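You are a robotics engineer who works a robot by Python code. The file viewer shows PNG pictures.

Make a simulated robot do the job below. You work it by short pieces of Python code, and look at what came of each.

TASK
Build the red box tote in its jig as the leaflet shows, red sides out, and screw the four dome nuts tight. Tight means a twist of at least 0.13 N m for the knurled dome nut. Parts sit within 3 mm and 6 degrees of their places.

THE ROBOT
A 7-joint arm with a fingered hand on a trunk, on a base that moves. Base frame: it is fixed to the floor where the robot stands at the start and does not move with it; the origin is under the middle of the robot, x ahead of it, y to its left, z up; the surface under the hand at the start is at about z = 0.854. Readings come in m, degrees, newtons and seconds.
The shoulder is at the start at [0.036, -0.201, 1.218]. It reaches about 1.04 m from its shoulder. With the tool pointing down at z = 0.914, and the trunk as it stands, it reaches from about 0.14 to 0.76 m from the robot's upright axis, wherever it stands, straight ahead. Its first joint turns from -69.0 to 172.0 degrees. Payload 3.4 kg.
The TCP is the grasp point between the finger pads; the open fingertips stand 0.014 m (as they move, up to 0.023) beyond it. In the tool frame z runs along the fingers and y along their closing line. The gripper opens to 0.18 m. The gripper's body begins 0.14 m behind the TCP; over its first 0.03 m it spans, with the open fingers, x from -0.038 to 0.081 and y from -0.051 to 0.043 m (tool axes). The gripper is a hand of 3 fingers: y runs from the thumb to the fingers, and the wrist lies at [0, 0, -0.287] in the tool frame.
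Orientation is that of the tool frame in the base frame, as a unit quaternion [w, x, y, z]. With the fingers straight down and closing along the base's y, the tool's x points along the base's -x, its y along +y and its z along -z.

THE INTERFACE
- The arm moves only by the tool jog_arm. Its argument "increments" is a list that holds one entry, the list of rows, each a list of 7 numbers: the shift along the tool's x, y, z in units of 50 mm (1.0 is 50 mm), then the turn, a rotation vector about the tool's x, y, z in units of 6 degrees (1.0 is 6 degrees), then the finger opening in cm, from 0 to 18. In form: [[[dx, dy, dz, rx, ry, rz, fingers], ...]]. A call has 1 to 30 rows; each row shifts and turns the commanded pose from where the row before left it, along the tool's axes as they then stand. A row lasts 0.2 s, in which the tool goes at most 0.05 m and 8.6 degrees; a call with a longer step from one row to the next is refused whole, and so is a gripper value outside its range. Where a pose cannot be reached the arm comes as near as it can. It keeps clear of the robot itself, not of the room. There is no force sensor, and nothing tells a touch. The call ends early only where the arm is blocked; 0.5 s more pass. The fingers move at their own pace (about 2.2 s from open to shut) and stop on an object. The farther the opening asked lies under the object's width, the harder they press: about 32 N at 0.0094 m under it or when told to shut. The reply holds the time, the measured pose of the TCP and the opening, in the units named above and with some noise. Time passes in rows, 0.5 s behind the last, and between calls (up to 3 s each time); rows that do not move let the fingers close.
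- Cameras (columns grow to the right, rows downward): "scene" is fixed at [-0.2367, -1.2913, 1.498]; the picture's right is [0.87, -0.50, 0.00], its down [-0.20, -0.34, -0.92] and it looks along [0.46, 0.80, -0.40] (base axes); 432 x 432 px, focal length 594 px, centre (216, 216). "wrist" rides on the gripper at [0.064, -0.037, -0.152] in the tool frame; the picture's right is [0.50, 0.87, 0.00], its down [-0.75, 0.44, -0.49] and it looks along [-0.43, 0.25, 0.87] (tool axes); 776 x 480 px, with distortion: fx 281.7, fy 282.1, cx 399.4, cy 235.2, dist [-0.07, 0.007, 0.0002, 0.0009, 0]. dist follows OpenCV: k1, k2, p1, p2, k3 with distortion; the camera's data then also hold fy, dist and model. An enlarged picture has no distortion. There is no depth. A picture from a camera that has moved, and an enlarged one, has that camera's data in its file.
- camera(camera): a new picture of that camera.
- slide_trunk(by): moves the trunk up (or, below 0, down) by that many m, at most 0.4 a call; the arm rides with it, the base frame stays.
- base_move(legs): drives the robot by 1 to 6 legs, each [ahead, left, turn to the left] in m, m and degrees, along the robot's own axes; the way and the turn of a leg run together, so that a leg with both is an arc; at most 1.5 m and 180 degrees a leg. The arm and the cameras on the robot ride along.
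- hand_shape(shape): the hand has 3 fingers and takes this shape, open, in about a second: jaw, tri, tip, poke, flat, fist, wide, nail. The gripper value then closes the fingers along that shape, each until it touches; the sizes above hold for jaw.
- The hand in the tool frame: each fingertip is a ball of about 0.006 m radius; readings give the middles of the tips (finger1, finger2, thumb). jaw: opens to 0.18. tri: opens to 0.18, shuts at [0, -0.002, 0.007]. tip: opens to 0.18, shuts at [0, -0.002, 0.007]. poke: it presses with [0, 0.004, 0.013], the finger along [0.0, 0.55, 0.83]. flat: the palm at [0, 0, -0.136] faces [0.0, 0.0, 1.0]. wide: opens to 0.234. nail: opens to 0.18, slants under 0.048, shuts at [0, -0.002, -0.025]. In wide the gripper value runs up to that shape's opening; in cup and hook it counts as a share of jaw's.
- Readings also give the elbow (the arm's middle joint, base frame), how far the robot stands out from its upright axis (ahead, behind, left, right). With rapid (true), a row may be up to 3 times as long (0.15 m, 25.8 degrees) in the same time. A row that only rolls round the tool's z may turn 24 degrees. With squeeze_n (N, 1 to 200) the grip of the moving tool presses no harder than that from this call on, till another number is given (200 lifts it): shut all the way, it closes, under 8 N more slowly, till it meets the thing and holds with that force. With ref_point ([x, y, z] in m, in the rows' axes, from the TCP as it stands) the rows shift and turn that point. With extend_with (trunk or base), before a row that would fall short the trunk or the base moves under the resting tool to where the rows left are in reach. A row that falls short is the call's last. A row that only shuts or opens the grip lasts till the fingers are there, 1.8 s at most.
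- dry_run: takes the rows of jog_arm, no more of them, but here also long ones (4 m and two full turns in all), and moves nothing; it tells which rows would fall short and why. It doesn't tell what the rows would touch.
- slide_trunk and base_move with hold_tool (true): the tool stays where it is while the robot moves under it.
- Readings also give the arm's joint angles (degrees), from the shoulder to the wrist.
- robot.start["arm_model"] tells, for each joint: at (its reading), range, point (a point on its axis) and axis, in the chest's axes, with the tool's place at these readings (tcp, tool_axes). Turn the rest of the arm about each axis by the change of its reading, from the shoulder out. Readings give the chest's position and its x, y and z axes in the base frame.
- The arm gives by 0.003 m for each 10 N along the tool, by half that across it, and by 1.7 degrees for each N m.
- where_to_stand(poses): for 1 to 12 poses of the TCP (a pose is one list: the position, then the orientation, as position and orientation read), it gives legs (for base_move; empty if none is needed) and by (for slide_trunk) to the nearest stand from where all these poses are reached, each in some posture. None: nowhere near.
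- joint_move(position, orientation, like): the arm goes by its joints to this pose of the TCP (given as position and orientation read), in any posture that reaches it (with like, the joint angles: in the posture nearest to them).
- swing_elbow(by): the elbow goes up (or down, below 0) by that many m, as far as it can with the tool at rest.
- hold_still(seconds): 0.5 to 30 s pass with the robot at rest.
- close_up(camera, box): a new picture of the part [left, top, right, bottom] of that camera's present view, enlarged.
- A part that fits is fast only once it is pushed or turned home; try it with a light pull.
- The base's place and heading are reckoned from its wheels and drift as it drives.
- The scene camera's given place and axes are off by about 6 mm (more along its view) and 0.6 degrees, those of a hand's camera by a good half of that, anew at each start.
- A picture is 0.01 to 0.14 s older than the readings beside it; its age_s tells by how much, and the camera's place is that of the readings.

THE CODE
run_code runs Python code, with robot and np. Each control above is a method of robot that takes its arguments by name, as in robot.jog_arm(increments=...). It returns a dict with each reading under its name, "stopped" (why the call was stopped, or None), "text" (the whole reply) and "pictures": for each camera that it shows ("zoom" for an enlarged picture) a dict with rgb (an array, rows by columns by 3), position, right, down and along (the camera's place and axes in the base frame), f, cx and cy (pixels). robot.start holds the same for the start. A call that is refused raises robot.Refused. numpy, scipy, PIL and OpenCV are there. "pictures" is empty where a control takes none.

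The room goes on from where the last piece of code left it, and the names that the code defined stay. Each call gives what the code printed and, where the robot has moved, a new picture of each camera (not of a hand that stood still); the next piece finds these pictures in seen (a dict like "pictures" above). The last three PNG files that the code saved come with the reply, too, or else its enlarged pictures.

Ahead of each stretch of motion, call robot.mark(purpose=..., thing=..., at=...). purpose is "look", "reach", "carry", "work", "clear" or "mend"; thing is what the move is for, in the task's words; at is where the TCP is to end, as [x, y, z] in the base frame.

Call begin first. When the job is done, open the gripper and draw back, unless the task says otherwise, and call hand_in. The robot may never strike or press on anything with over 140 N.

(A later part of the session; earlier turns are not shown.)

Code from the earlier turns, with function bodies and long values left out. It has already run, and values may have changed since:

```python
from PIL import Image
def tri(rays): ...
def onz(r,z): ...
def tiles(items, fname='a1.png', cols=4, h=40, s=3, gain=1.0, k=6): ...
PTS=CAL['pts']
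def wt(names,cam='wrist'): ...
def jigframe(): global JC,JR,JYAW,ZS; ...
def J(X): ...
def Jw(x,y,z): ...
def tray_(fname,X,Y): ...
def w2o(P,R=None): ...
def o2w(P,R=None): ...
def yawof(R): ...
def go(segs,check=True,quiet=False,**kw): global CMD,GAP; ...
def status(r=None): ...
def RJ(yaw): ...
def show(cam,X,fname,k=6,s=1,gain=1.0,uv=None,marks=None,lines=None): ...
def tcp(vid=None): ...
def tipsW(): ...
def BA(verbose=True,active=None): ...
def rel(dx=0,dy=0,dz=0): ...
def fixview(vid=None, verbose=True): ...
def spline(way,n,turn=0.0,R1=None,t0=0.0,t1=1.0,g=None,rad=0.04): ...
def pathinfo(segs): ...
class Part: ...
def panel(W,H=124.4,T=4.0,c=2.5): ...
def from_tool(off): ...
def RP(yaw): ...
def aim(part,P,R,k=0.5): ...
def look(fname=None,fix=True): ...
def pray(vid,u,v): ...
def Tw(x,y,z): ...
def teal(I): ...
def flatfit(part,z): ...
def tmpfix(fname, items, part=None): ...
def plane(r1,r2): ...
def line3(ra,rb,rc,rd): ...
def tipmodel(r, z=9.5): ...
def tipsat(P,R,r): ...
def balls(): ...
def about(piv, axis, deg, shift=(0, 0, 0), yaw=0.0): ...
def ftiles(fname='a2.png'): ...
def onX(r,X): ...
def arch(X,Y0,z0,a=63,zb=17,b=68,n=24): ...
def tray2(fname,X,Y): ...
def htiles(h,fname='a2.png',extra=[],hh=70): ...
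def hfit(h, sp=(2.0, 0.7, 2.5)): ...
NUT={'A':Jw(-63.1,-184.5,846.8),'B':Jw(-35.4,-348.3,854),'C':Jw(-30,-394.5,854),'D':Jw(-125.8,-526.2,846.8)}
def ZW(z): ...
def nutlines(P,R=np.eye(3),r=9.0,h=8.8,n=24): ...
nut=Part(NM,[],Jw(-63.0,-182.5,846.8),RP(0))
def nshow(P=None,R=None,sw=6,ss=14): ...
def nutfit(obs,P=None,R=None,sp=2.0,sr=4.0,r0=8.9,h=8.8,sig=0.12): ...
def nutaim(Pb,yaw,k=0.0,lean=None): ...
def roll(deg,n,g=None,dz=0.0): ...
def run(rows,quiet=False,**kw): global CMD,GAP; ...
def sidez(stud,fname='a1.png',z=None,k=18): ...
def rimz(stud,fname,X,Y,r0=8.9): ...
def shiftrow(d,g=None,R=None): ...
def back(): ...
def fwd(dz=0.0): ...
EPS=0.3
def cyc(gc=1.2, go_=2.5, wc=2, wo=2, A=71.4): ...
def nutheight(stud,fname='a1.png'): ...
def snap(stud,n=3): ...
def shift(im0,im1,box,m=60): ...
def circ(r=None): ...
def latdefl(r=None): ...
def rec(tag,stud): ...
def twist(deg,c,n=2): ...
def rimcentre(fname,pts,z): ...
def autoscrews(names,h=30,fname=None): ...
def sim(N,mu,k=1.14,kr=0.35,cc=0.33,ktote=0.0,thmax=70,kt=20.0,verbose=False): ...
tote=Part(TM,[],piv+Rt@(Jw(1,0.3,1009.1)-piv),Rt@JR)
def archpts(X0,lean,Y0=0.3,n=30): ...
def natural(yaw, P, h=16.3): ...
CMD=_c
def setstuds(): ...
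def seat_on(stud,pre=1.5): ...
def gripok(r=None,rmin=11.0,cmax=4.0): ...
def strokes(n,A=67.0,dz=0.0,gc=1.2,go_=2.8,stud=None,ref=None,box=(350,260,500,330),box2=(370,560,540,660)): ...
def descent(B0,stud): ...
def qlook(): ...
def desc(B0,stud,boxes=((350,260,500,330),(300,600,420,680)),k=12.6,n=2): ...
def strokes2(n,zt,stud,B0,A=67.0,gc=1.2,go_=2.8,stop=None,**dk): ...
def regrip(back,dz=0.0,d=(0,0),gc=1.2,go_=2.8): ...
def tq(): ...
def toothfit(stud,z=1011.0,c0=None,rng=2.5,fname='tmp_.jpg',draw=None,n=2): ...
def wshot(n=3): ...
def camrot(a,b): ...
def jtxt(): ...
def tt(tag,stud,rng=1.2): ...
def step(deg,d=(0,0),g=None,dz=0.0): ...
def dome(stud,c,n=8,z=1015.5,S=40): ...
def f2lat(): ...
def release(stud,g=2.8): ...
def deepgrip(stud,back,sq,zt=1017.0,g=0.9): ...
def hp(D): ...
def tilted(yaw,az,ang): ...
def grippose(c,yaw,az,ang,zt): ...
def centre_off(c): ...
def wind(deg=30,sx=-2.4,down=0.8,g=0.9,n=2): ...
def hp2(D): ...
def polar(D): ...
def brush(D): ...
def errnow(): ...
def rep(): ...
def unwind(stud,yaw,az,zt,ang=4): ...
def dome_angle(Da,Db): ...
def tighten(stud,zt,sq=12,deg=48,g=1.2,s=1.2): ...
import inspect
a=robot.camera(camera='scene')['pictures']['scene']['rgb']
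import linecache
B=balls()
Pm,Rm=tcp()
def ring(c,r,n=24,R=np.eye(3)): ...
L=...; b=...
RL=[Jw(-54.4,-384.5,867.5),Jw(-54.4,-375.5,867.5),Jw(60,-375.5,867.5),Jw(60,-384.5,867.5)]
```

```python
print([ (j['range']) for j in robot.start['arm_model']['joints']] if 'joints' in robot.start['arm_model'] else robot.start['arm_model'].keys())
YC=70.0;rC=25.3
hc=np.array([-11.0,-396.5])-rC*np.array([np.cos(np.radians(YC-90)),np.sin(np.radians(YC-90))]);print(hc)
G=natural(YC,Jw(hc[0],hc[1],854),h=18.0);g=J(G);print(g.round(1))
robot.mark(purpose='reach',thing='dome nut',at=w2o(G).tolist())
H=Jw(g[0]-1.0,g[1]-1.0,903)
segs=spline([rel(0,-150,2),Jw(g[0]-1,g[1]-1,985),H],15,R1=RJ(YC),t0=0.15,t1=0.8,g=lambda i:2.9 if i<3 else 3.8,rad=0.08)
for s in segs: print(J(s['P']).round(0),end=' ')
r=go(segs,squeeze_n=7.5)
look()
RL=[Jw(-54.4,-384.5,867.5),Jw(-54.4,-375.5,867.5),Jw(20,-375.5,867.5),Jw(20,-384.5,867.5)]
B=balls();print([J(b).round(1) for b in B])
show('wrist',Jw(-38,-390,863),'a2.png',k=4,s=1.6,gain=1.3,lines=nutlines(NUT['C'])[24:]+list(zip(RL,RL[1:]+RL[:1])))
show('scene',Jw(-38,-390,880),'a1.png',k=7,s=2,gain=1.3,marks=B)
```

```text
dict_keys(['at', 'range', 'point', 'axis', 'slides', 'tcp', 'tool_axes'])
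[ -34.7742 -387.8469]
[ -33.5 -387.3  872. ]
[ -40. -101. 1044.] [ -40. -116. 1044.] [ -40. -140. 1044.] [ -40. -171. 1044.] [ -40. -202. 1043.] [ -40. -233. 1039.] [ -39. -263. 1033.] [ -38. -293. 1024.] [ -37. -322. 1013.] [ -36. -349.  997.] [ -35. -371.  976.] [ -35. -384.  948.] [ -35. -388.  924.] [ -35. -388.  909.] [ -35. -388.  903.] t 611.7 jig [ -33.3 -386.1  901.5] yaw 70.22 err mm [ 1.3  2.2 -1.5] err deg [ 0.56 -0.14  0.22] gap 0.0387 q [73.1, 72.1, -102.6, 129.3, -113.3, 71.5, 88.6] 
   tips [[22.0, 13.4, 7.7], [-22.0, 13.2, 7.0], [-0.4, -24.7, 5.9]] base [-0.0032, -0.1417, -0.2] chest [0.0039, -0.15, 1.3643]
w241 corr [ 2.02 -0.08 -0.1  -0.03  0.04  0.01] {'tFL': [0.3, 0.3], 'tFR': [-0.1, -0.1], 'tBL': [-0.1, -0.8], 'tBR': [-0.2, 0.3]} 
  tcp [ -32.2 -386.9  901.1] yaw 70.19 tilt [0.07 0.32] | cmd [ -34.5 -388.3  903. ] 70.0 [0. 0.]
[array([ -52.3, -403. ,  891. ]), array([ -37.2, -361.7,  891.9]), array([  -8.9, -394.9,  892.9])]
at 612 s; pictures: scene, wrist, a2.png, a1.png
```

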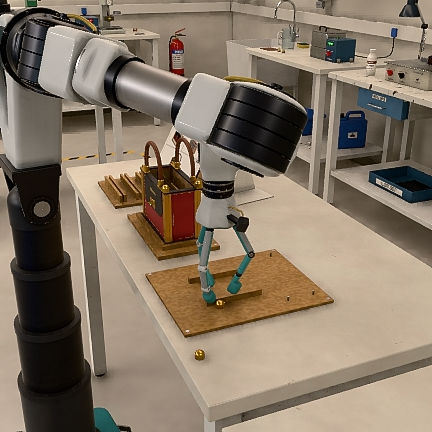

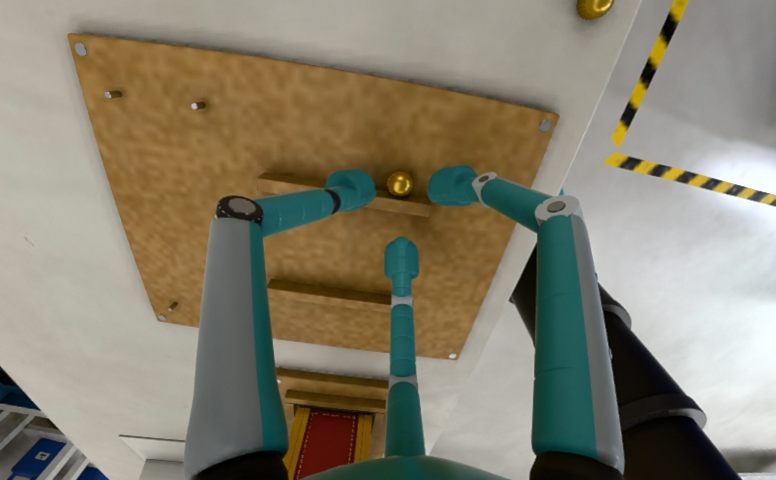

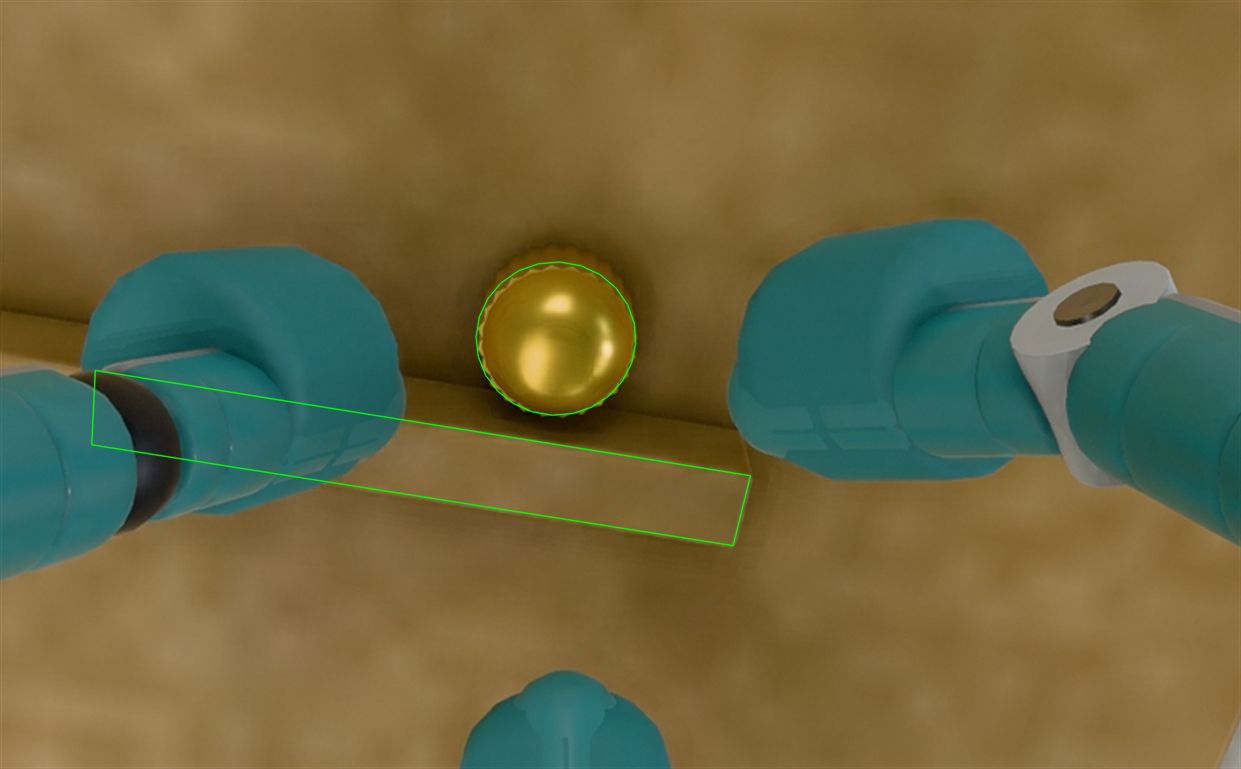

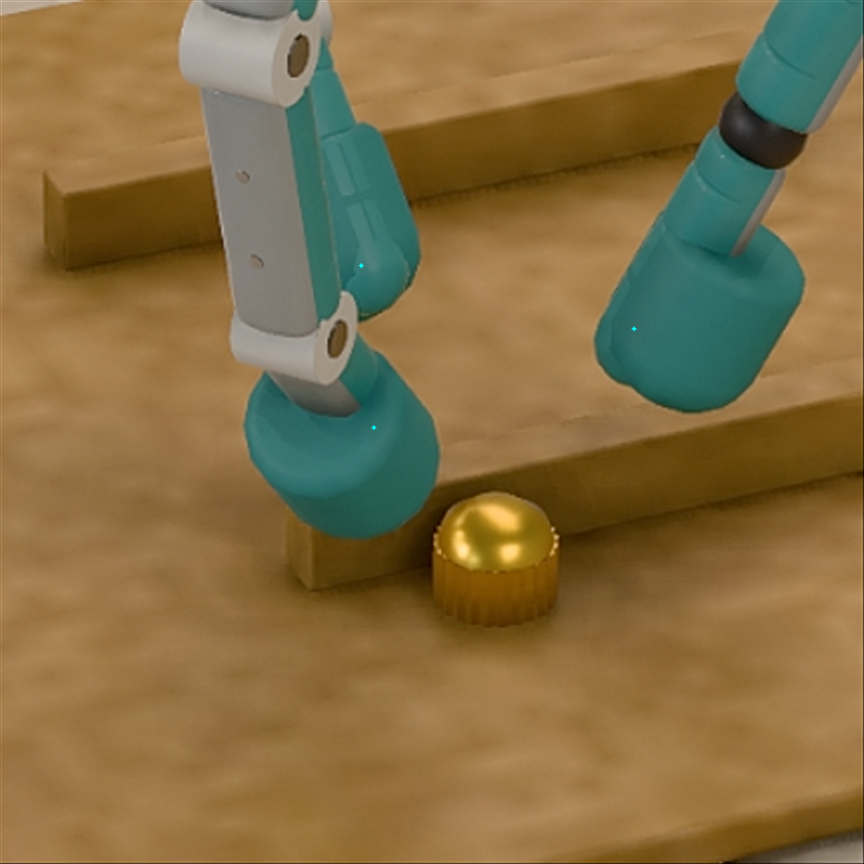

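```python
dz=872.8-J(tcp()[0])[2];dy=-1.9
robot.mark(purpose='reach',thing='dome nut',at=w2o(rel(-36,dy,dz)).tolist())
segs=[dict(P=rel(0,dy,dz*0.3),n=1,ease=False),dict(P=rel(0,dy,dz*0.68),n=1,ease=False),dict(P=rel(-0.5,dy,dz*0.93),n=1,ease=False),dict(P=rel(-3,dy,dz),n=1,ease=False),
      dict(P=rel(-33,dy,dz),n=5,ease=False),dict(P=rel(-36,dy,dz),n=1,ease=False)]
r=go(segs)
look();B=balls();print([J(b).round(1) for b in B])
show('wrist',Jw(-62,-392,863),'a2.png',k=6,s=1.6,gain=1.3,lines=list(zip(RL,RL[1:]+RL[:1])))
show('scene',Jw(-60,-390,870),'a1.png',k=7,s=2,gain=1.3,marks=B)
```

```text
t 614.2 jig [ -69.3 -389.2  874.4] yaw 70.22 err mm [ 1.2  1.  -0.3] err deg [ 0.56 -0.14  0.22] gap 0.0385 q [67.9, 72.6, -104.1, 131.9, -120.2, 69.3, 92.8] 
   tips [[22.0, 13.4, 7.7], [-22.0, 13.2, 7.0], [0.3, -26.4, 6.4]] base [-0.0031, -0.1417, -0.2] chest [0.0038, -0.1499, 1.3643]
w242 corr [ 0.25 -0.46 -0.01  0.04 -0.06  0.03] {'tFL': [0.9, -0.3], 'tFR': [-0.3, 0.1], 'tBL': [-0.3, -0.2], 'jFR': [-0.2, 0.3]} 
  tcp [ -67.7 -389.   872.9] yaw 70.23 tilt [0.08 0.34] | cmd [ -70.5 -390.2  874.7] 70.0 [0. 0.]
[array([ -87.7, -405.1,  862.8]), array([ -72.6, -363.7,  863.7]), array([ -42.9, -398.1,  864.2])]
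at 614 s; pictures: scene, wrist, a2.png, a1.png
```

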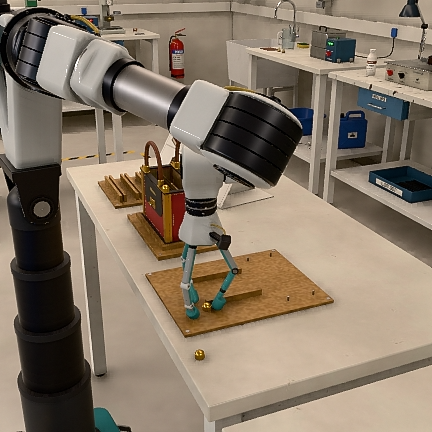

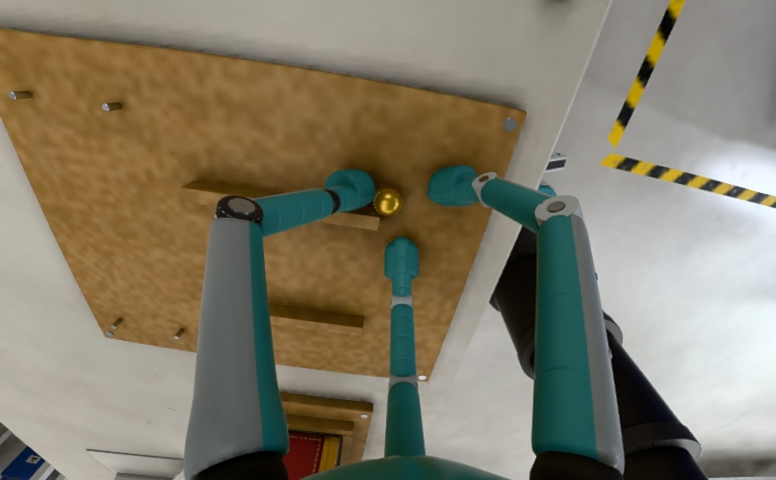

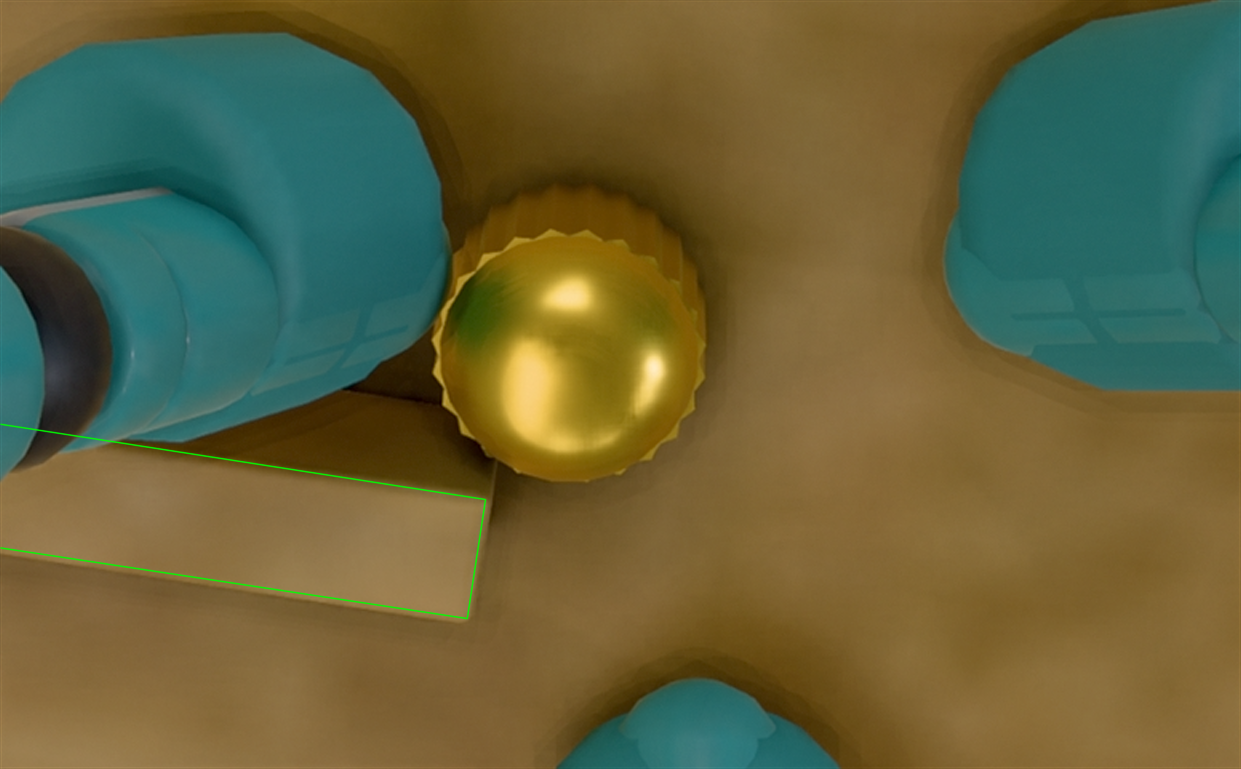

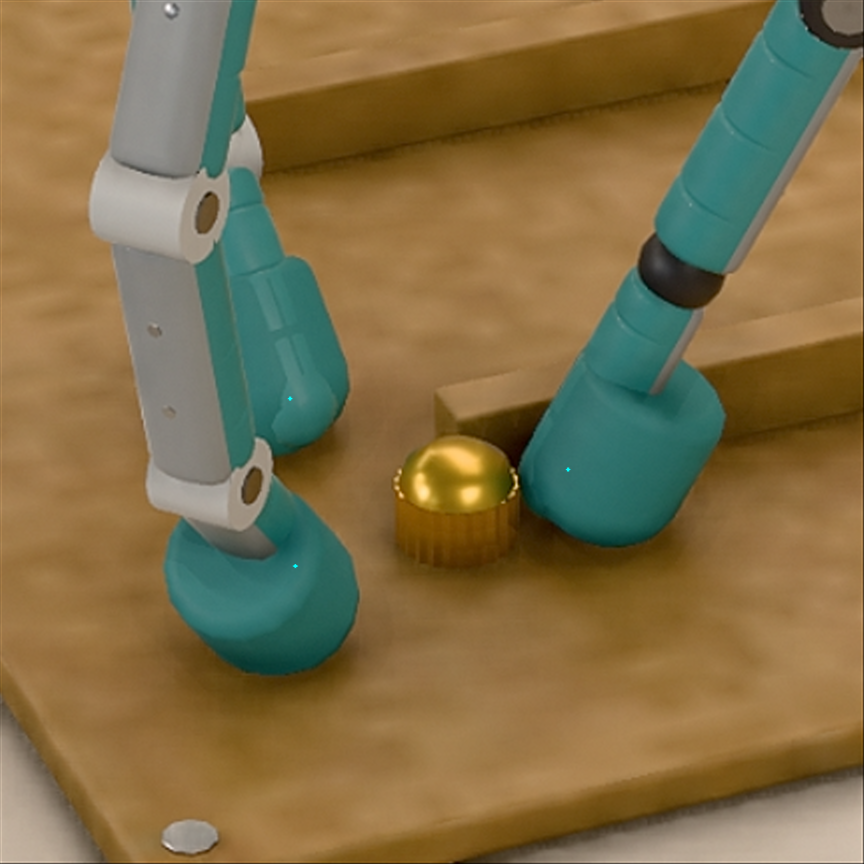

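```python
c,ph=rimcentre('a2.png',[(513,238),(550,229),(588,230),(626,239),(705,337),(704,374),(695,408),(678,437),(432,336),(433,371),(443,404),(462,433)],862.8)
off=centre_off(c);print(off,np.degrees(np.arctan2(off[1],off[0])))
rows=step(EPS,(-0.8,-0.5),g=3.2,dz=0.6)+step(EPS,(-0.8,-0.5),g=2.7,dz=0.6)+step(EPS,(0,0),g=2.3,dz=0.6)+roll(EPS,1,2.0)+roll(EPS*4,4,1.2)
r=run(rows,squeeze_n=7.5)
look();print(circ(),latdefl())
Pm,Rm=tcp();nut.P=Pm+Rm@np.array([0.95,1.0,J(Pm)[2]-854])/1000;nut.R=np.eye(3);nut.attach()
show('wrist',nut.P+[0,0,0.007],'a2.png',k=9,s=1.2,gain=1.3,lines=nutlines(nut.P,nut.R))
show('scene',Jw(-68,-390,865),'a1.png',k=10,s=2,gain=1.3,marks=balls())
```

```text
centre [ -58.45 -393.25    9.01] rms 0.05 tooth phase 1.4 [ 2.2  1.5  1.   0.1  4.5  2.7  1.7  1.5 14.8  0.5  1.   1.4]
[10.4781 -3.7931] -19.900586627600944
t 616.2 jig [ -72.2 -390.   875.6] yaw 67.9 err mm [-0.1  1.2 -0.9] err deg [0.25 0.05 0.3 ] gap 0.0158 q [67.7, 72.9, -103.6, 132.3, -120.0, 69.6, 95.0] 
   tips [[11.6, 6.8, 6.5], [-10.0, 5.8, 6.8], [-0.2, -13.1, 6.7]] base [-0.0031, -0.1417, -0.2] chest [0.0037, -0.1497, 1.3643]
w243 corr [ 0.27 -0.1  -1.1   0.02  0.04 -0.01] {'tFL': [0.6, -0.4], 'tFR': [-0.2, 0.1], 'tBL': [0.1, -0.2], 'jFR': [-0.5, 0.5]} 
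  tcp [ -69.4 -390.   874.9] yaw 67.92 tilt [-0.01  0.24] | cmd [ -72.1 -391.2  876.5] 67.6 [0. 0.]
(array([ 1.1115, -0.4292]), np.float64(12.738493934273937)) [[13.4, 0.1, 6.5], [11.6, -0.0, 6.8], [13.1, -0.2, 6.7]]
at 616 s; pictures: scene, wrist, a2.png, a1.png
```

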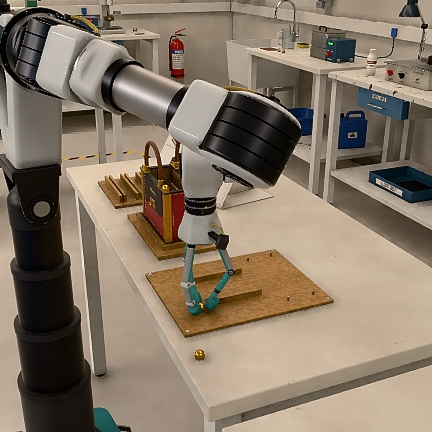

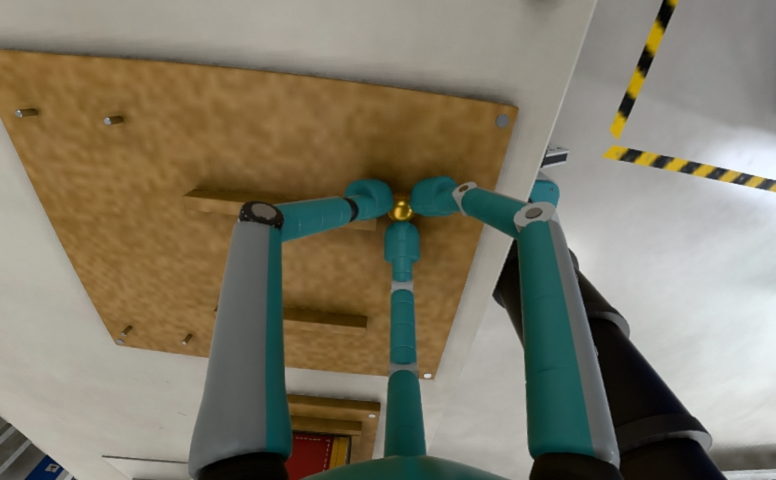

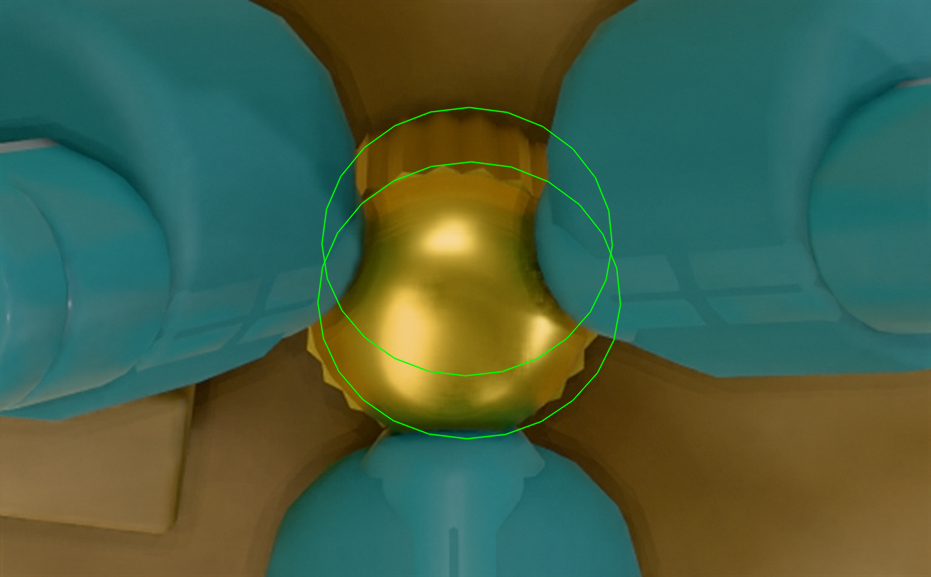

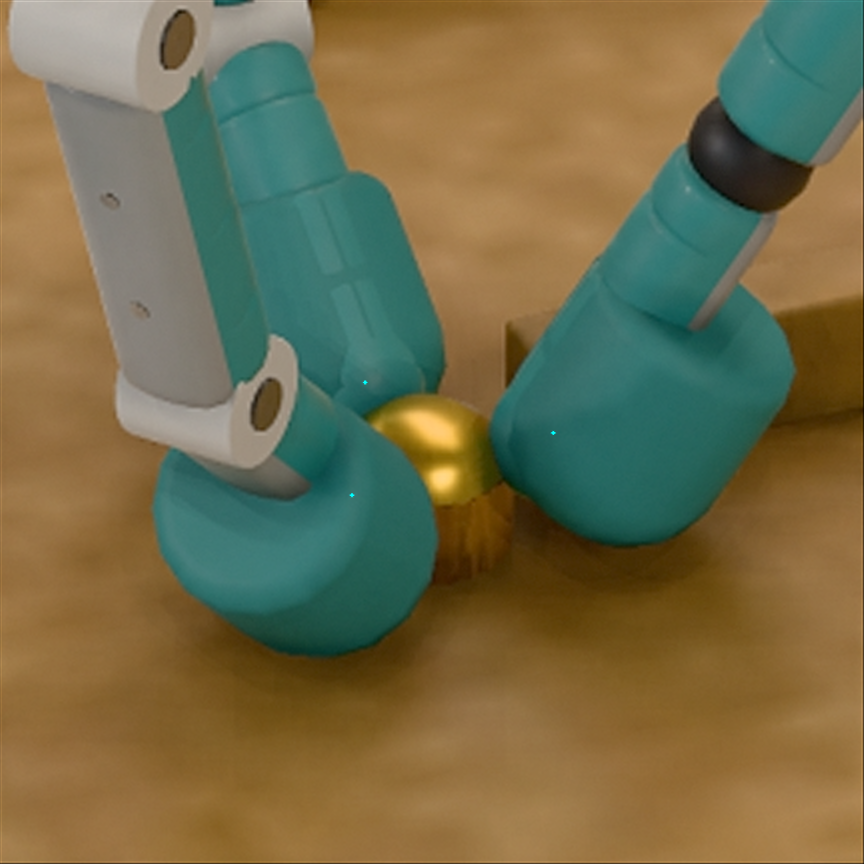

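```python
c,ph=rimcentre('a2.png',[(308,345),(325,381),(350,408),(584,368),(562,403),(446,166),(485,169),(406,172)],862.8)
off=centre_off(c);dz=870.6-J(tcp()[0])[2];print(off,dz)
robot.mark(purpose='mend',thing='dome nut',at=w2o(rel(off[0],off[1],dz)).tolist())
r=run([[0,0,0,0,0,0,2.4]],quiet=True)
print(circ())
if circ()[1]>16.3:
    r=run(step(EPS,0.6*off,g=2.4,dz=dz*0.6)+step(EPS,(0,0),g=2.4,dz=dz*0.4)+roll(EPS,1,2.1)+roll(EPS*4,4,1.2),squeeze_n=8)
look();print(circ(),latdefl())
Pm,Rm=tcp();nut.P=Pm+Rm@np.array([0.95,1.0,J(Pm)[2]-854])/1000;nut.R=np.eye(3);nut.attach()
show('wrist',nut.P+[0,0,0.007],'a2.png',k=9,s=1.2,gain=1.3,lines=nutlines(nut.P,nut.R))
show('scene',Jw(-68,-390,865),'a1.png',k=10,s=2,gain=1.3,marks=balls())
```

```text
centre [ -69.76 -389.95    9.03] rms 0.08 tooth phase 9.8 [ 8.2  9.7  9.6 11.   9.2 10.1 10.6 10. ]
[0.9307 0.4824] -4.314755138016267
(array([ 0.0104, -0.6802]), np.float64(17.647545106646124))
t 619.4 jig [ -71.  -390.5  871.9] yaw 65.8 err mm [ 0.6  0.4 -0.3] err deg [0.18 0.14 0.3 ] gap 0.0172 q [67.0, 72.5, -103.4, 131.7, -120.3, 69.4, 97.1] 
   tips [[11.0, 6.7, 6.1], [-9.8, 5.2, 5.3], [0.6, -13.3, 5.5]] base [-0.0031, -0.1417, -0.2] chest [0.0034, -0.1499, 1.3643]
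w244 corr [ 1.44 -0.74 -0.87 -0.04  0.   -0.02] {'tFL': [-0.1, 0.1], 'tFR': [-0.0, -0.1], 'tBL': [0.1, 0.0], 'jFR': [-0.2, -0.1]} 
  tcp [ -69.  -390.   870.5] yaw 65.68 tilt [-0.08  0.25] | cmd [ -71.6 -390.9  872.2] 65.5 [0. 0.]
(array([ 1.0905, -0.851 ]), np.float64(12.458618764148683)) [[12.9, 0.3, 6.1], [11.1, 0.4, 5.3], [13.3, 0.6, 5.5]]
at 619 s; pictures: scene, wrist, a2.png, a1.png
```

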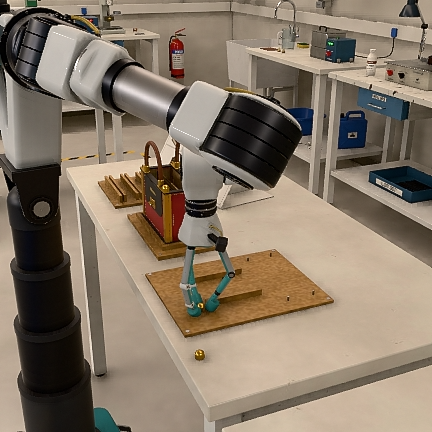

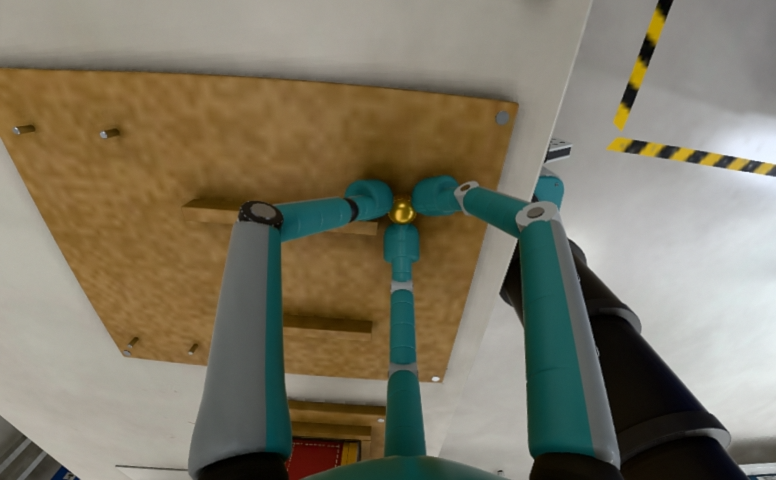

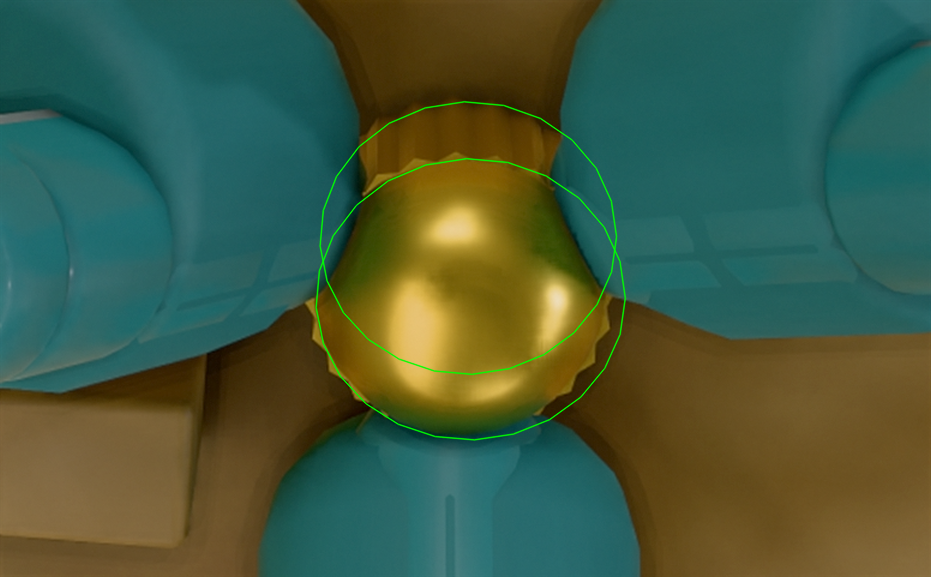

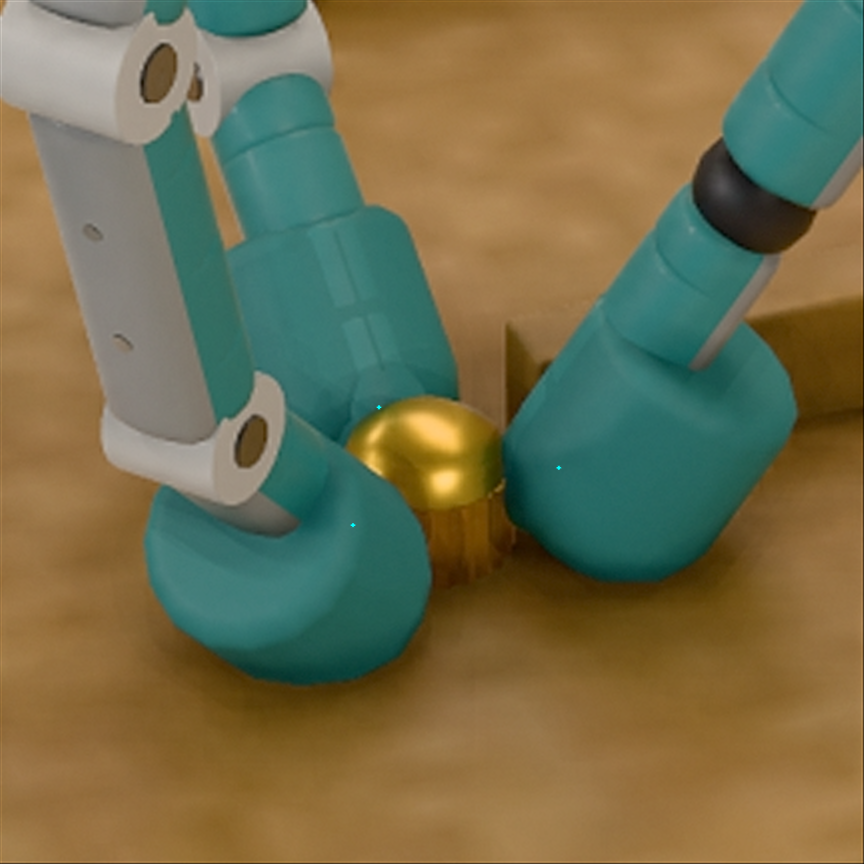

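```python
Pm,Rm=tcp();nut.P=Pm+Rm@np.array([1.2,0.4,17.0])/1000;nut.R=np.eye(3);nut.attach()
A=nutaim(Jw(40.4,98.5,1052),211,k=0)
A['P']=A['P']+JR@np.array([-1.4,-1.3,1.5])/1000
a=J(A['P']);print(a.round(1))
robot.mark(purpose='carry',thing='dome nut',at=w2o(A['P']-[0,0,0.047]).tolist())
segs=[dict(P=rel(0,0,8),n=1,ease=False),dict(P=rel(0,0,24),n=1,ease=False)]
_c=[CMD[0].copy(),CMD[1].copy()];CMD=[w2o(rel(0,0,24)),CMD[1]]
y0=yawof(o2w(*CMD)[1])-JYAW
segs+=spline([Jw(-60,-330,1020),Jw(-10,-150,1152),Jw(a[0],a[1]+8,1152),A['P']],26,turn=211-y0,R1=A['R'],t0=0.0,t1=0.72,rad=0.07)
CMD=_c
for s in segs: print(J(s['P']).round(0),end=' ')
r=go(segs)
look();nut.follow()
show('wrist',nut.P+[0,0,0.007],'a2.png',k=9,s=1.2,gain=1.3,lines=nutlines(nut.P,nut.R))
show('scene',nut.P+[0,0,0.003],'a1.png',k=14,s=2,gain=1.3)
tiles(wt(['sBL','sFL'])+wt(['sBL','sFL'],'scene'),'a3.png',cols=2,h=60,s=3,gain=1.2)
```

```text
[  37.8   96.9 1070.5]
[ -72. -391.  880.] [ -72. -391.  896.] [ -71. -388.  901.] [ -70. -382.  914.] [ -68. -372.  934.] [ -66. -359.  961.] [ -62. -345.  986.] [ -59. -328. 1010.] [ -54. -309. 1031.] [ -48. -287. 1051.] [ -42. -264. 1068.] [ -35. -241. 1085.] [ -29. -218. 1102.] [ -23. -195. 1119.] [ -16. -170. 1133.] [ -10. -143. 1143.] [  -4. -115. 1149.] [   2.  -87. 1152.] [   7.  -58. 1152.] [  13.  -29. 1152.] [  18.   -0. 1152.] [  24.   29. 1152.] [  29.   58. 1150.] [  34.   84. 1138.] [  37.   97. 1113.] [  38.   99. 1091.] [  38.   97. 1076.] [  38.   97. 1070.] t 625.5 jig [  38.6   98.4 1070.5] yaw -148.96 err mm [0.9 1.5 0. ] err deg [ 0.18 -0.18  0.04] gap 0.0171 q [89.9, -5.0, -91.1, 77.3, -90.4, 88.8, -31.6] 
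   tips [[12.0, 5.7, 6.8], [-9.8, 5.2, 5.3], [0.6, -13.3, 5.5]] base [-0.0031, -0.1417, -0.2] chest [0.0041, -0.1431, 1.3669]
w245 corr [ 1.73  0.29  0.44  0.03 -0.08  0.05] {'tFR': [0.2, 0.1], 'jBR': [-0.4, -0.2], 'jFL': [-0.3, -0.3], 'rFR': [0.3, 0.8], 'rBR': [0.3, -0.8], 'jBL': [0.1, 0.3]} 
  tcp [  39.3   98.6 1069.9] yaw -148.88 tilt [0.21 0.21] | cmd [  37.8   96.9 1070.5] -149.0 [-0. -0.]
at 626 s; pictures: scene, wrist, a2.png, a1.png, a3.png
```

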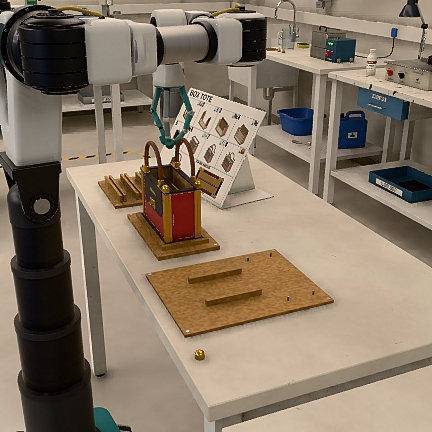

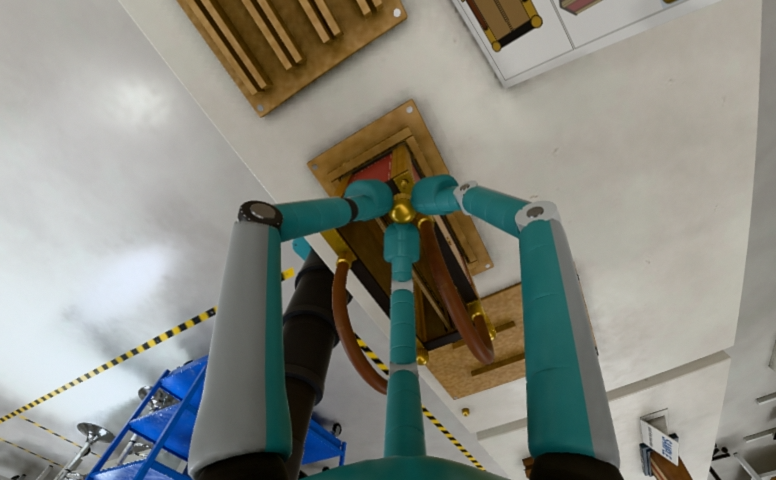

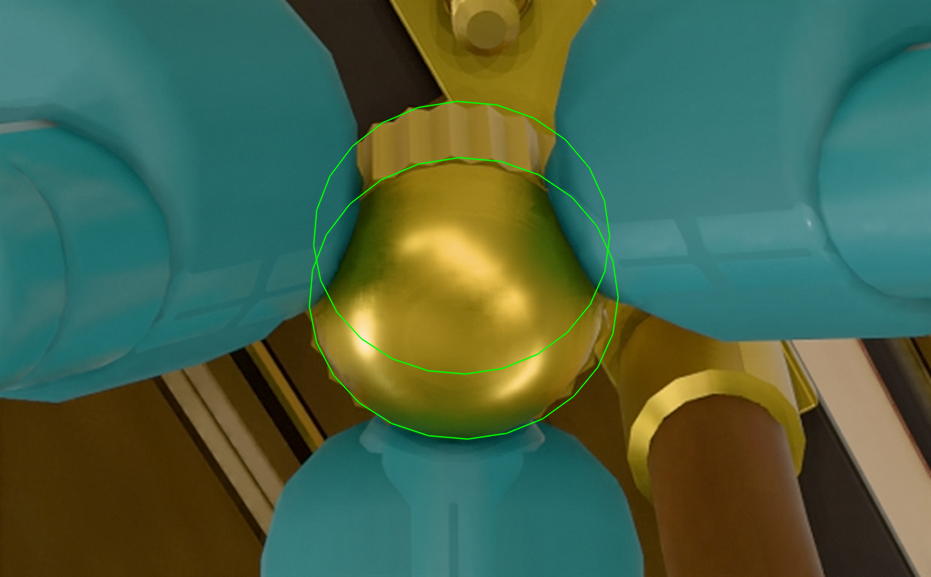

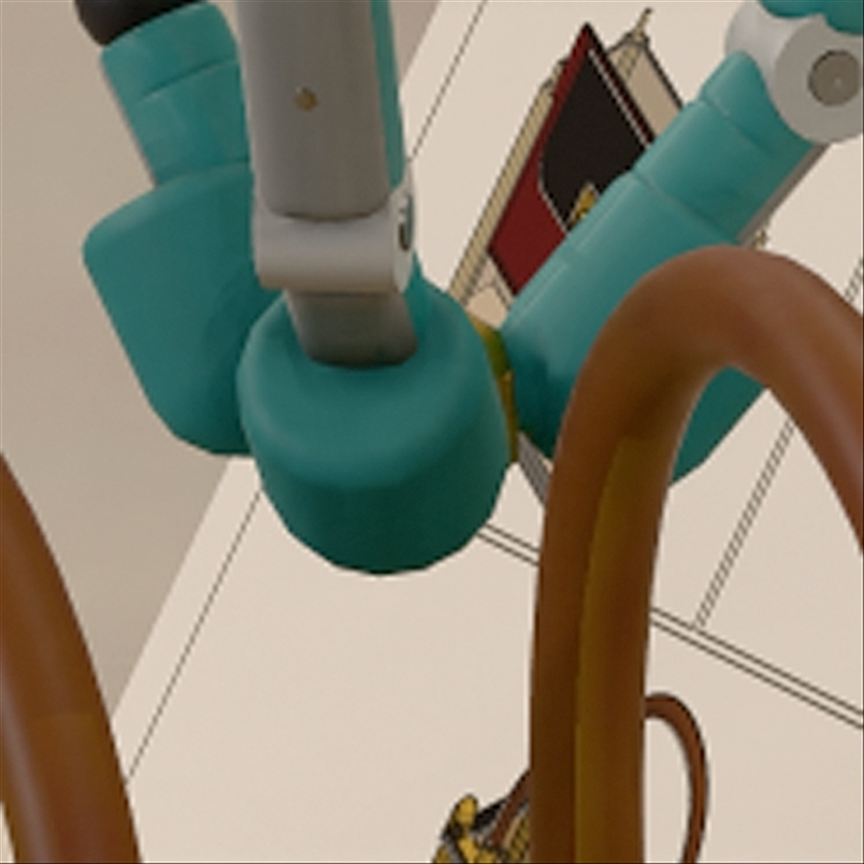

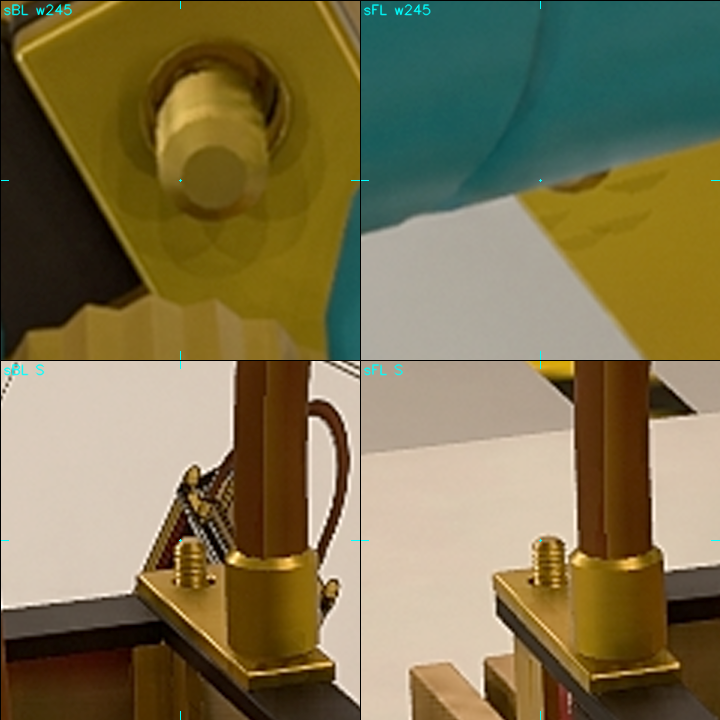

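```python
tote.P=Jw(0,0,1009.1);tote.R=JR.copy();tote.obs=[]
tote.pick('a3.png',215,177,'BL');tote.pick('a3.png',191,541,'BL',1.5);tote.pick('a3.png',549,540,'FL',1.5)
print(J(onz(tray_('a3.png',215,177),ZW(1009.1))).round(2),J(tri([tray_('a3.png',215,177),tray_('a3.png',191,541)])[0]).round(2))
old={k:PTS[k].copy() for k in ('sFR','sBR')}
flatfit(tote,ZW(1009.1));setstuds()
ob=[('a2.png',x,y,'t') for x,y in [(311,342),(327,377),(354,406),(598,333),(587,366),(563,397),(384,171),(420,160),(459,156),(498,160),(534,173)]]
ob+=[('a2.png',x,y,'b') for x,y in [(372,123),(408,107),(446,100),(485,103),(520,114)]]
nutfit(ob,sr=2.0);nut.attach()
show('wrist',nut.P+[0,0,0.007],'a2.png',k=12,s=1.5,gain=1.3,lines=nutlines(nut.P,nut.R))
```

```text
[  41.81   96.1  1009.1 ] [  41.82   96.05 1008.98]
res [-0.   0.  -0.1 -0.2  0.2 -0.2] moved [ 0.9635 -0.0956  0.0965]
 part at [   1.     0.  1009.1] yaw 0.10 tiltY 0.00 tiltX -0.00 {}
{'FL': [-40.19, 95.96, 1009.1], 'FR': [-39.87, -96.04, 1009.1], 'BL': [41.81, 96.09, 1009.1], 'BR': [42.13, -95.91, 1009.1]}
res [-1.1  0.3  1.  -1.9  0.1  0.9  0.1 -0.5 -0.4  0.3  0.8 -0.2 -0.2  0.2  0.2  0.6] 
 nut bottom [  40.27   99.58 1053.71] axis lean deg [ 0.3 -0.1] sd [0.14 0.2  0.58 0.8  0.98]
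 in tool [ 1.26 -0.31 16.18]
at 626 s; pictures: a2.png
```

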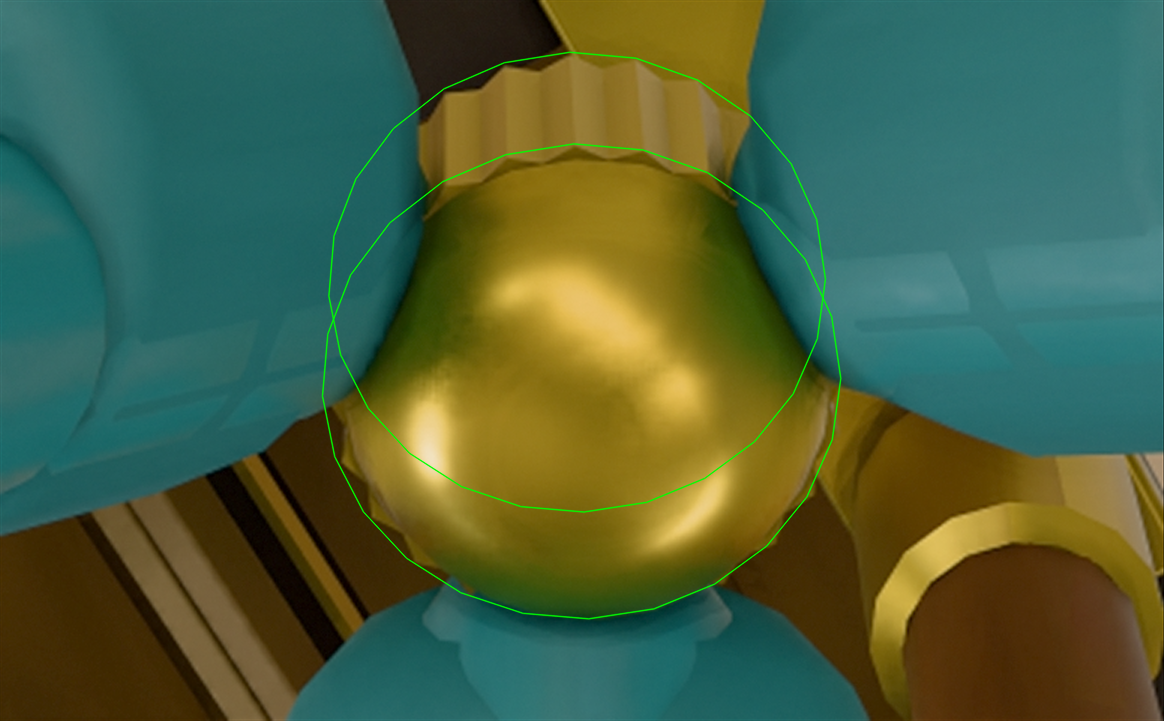

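```python
ob=[('a2.png',x,y,'t') for x,y in [(342,461),(372,514),(413,563),(447,183),(508,157),(576,146),(644,152),(708,174),(815,495),(776,546)]]
ob+=[('a2.png',x,y,'b') for x,y in [(446,93),(505,68),(572,56),(638,60),(698,82)]]
nutfit(ob,sr=2.0,sp=1.0);nut.attach()
show('wrist',nut.P+[0,0,0.007],'a2.png',k=12,s=1.5,gain=1.6,lines=nutlines(nut.P,nut.R,r=9.0)[:0])
print(J(PTS['sBL'])-J(nut.P), errnow()@JR*1000)
```

```text
res [ 0.  -0.4  0.7  0.4  0.2  0.1 -0.1 -0.2  0.4  0.6  0.5 -0.   0.   0.3 -0.2] 
 nut bottom [  40.62   99.73 1054.72] axis lean deg [0.2 0.5] sd [0.14 0.18 0.53 0.77 0.99]
 in tool [ 1.65 -0.26 15.17]
[  1.184   -3.6399 -45.6196] [ 1.5279  1.6796 -0.619 ]
at 626 s; pictures: a2.png
```

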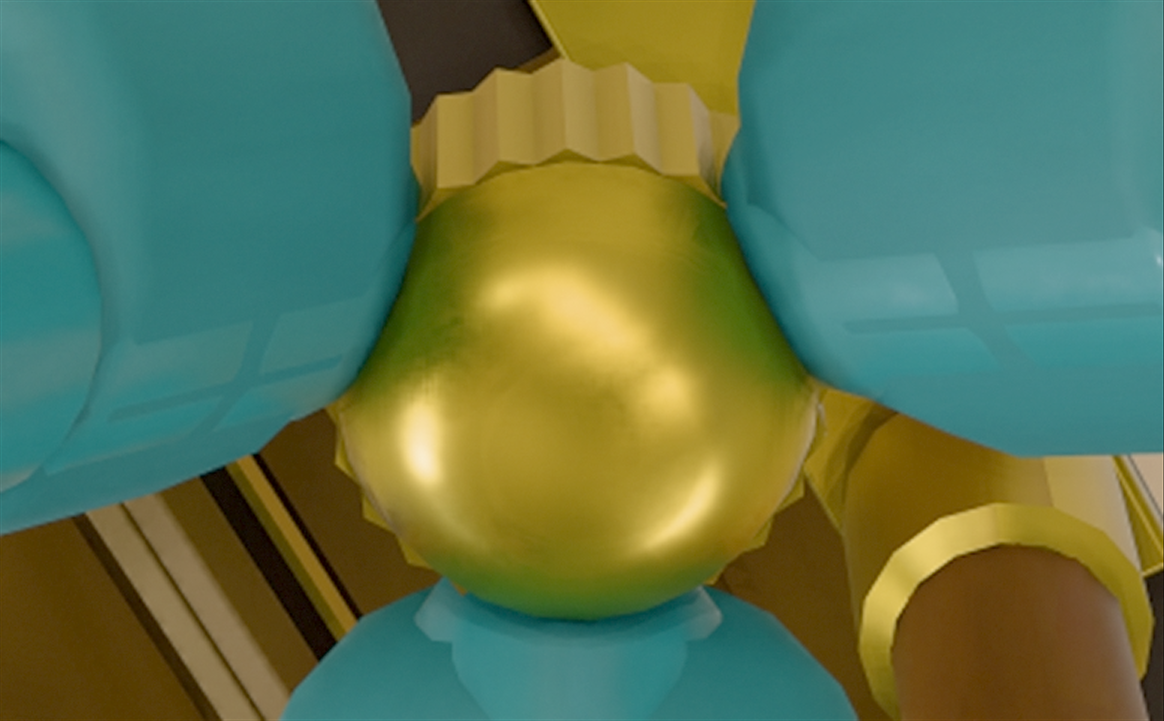

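```python
Pm,Rm=tcp();nut.P=Pm+Rm@np.array([1.0,0.15,17.0])/1000;nut.R=np.eye(3);nut.attach()
d=J(PTS['sBL'])-J(nut.P);dz=1014.5-J(nut.P)[2];print(d,dz)
r=go([dict(P=rel(d[0]*0.2,d[1]*0.2,dz*0.15),n=1,ease=False),dict(P=rel(d[0]*0.9,d[1]*0.9,dz*0.7),n=2,ease=False),dict(P=rel(d[0],d[1],dz*0.92),n=1,ease=False),dict(P=rel(d[0],d[1],dz),n=1,ease=False)])
look();nut.follow();d=J(PTS['sBL'])-J(nut.P);print('to go',d.round(2))
if np.linalg.norm(d[:2])<1.5: seat_on('sBL')
sidez('sBL','a1.png')
show('wrist',nut.P+[0,0,0.007],'a2.png',k=7,s=1.4,gain=1.3,lines=nutlines(nut.P,nut.R))
```

```text
[  1.5167  -2.9594 -43.7861] -38.38605671549362
t 626.9 jig [  39.9   94.5 1033.7] yaw -148.96 err mm [0.6 0.5 1.6] err deg [ 0.18 -0.18  0.04] gap 0.0171 q [87.1, -4.6, -93.4, 77.2, -92.7, 86.0, -31.9] 
   tips [[12.0, 5.7, 6.8], [-9.8, 5.2, 5.3], [0.6, -13.3, 5.5]] base [-0.0031, -0.1417, -0.2] chest [0.0041, -0.1432, 1.3669]
w246 corr [ 1.52  1.22 -0.32 -0.02  0.05 -0.05] {'tFR': [-0.1, 0.9], 'tBL': [-0.1, -0.0], 'tBR': [-0.3, -0.1], 'jBR': [-0.0, -0.5], 'jFL': [-0.4, -0.1], 'rFR': [0.2, 0.5], 'jBL': [0.4, -0.5]} 
  tcp [  40.9   95.4 1031.4] yaw -148.87 tilt [0.23 0.25] | cmd [  39.3   94.  1032.1] -149.0 [-0. -0.]
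to go [-0.07  0.22 -5.26]
t 628.2 jig [  38.3   94.7 1022.1] yaw -148.96 err mm [-0.9  0.5  0.2] err deg [ 0.18 -0.18  0.04] gap 0.0174 q [86.3, -4.7, -94.0, 77.0, -93.3, 85.4, -32.0] 
   tips [[11.9, 6.8, 6.4], [-10.2, 5.2, 6.4], [0.6, -13.3, 5.5]] base [-0.0031, -0.1417, -0.2] chest [0.0042, -0.1432, 1.3669]
w247 corr [ 0.9   0.16  0.27  0.01 -0.02  0.07] {'tFR': [-0.0, -0.0], 'tBL': [-0.2, -0.1], 'tBR': [0.2, -0.1], 'jBR': [-0.0, 0.3], 'jFL': [-0.1, -0.4], 'rFR': [-0.1, 0.5], 'jBL': [0.3, -0.3]} 
  tcp [  41.    95.5 1022. ] yaw -148.89 tilt [0.25 0.23] | cmd [  39.2   94.2 1021.9] -149.0 [-0. -0.]
nut if still in place [  41.98   95.97 1004.97]
at 628 s; pictures: scene, wrist, a1.png, a2.png
```

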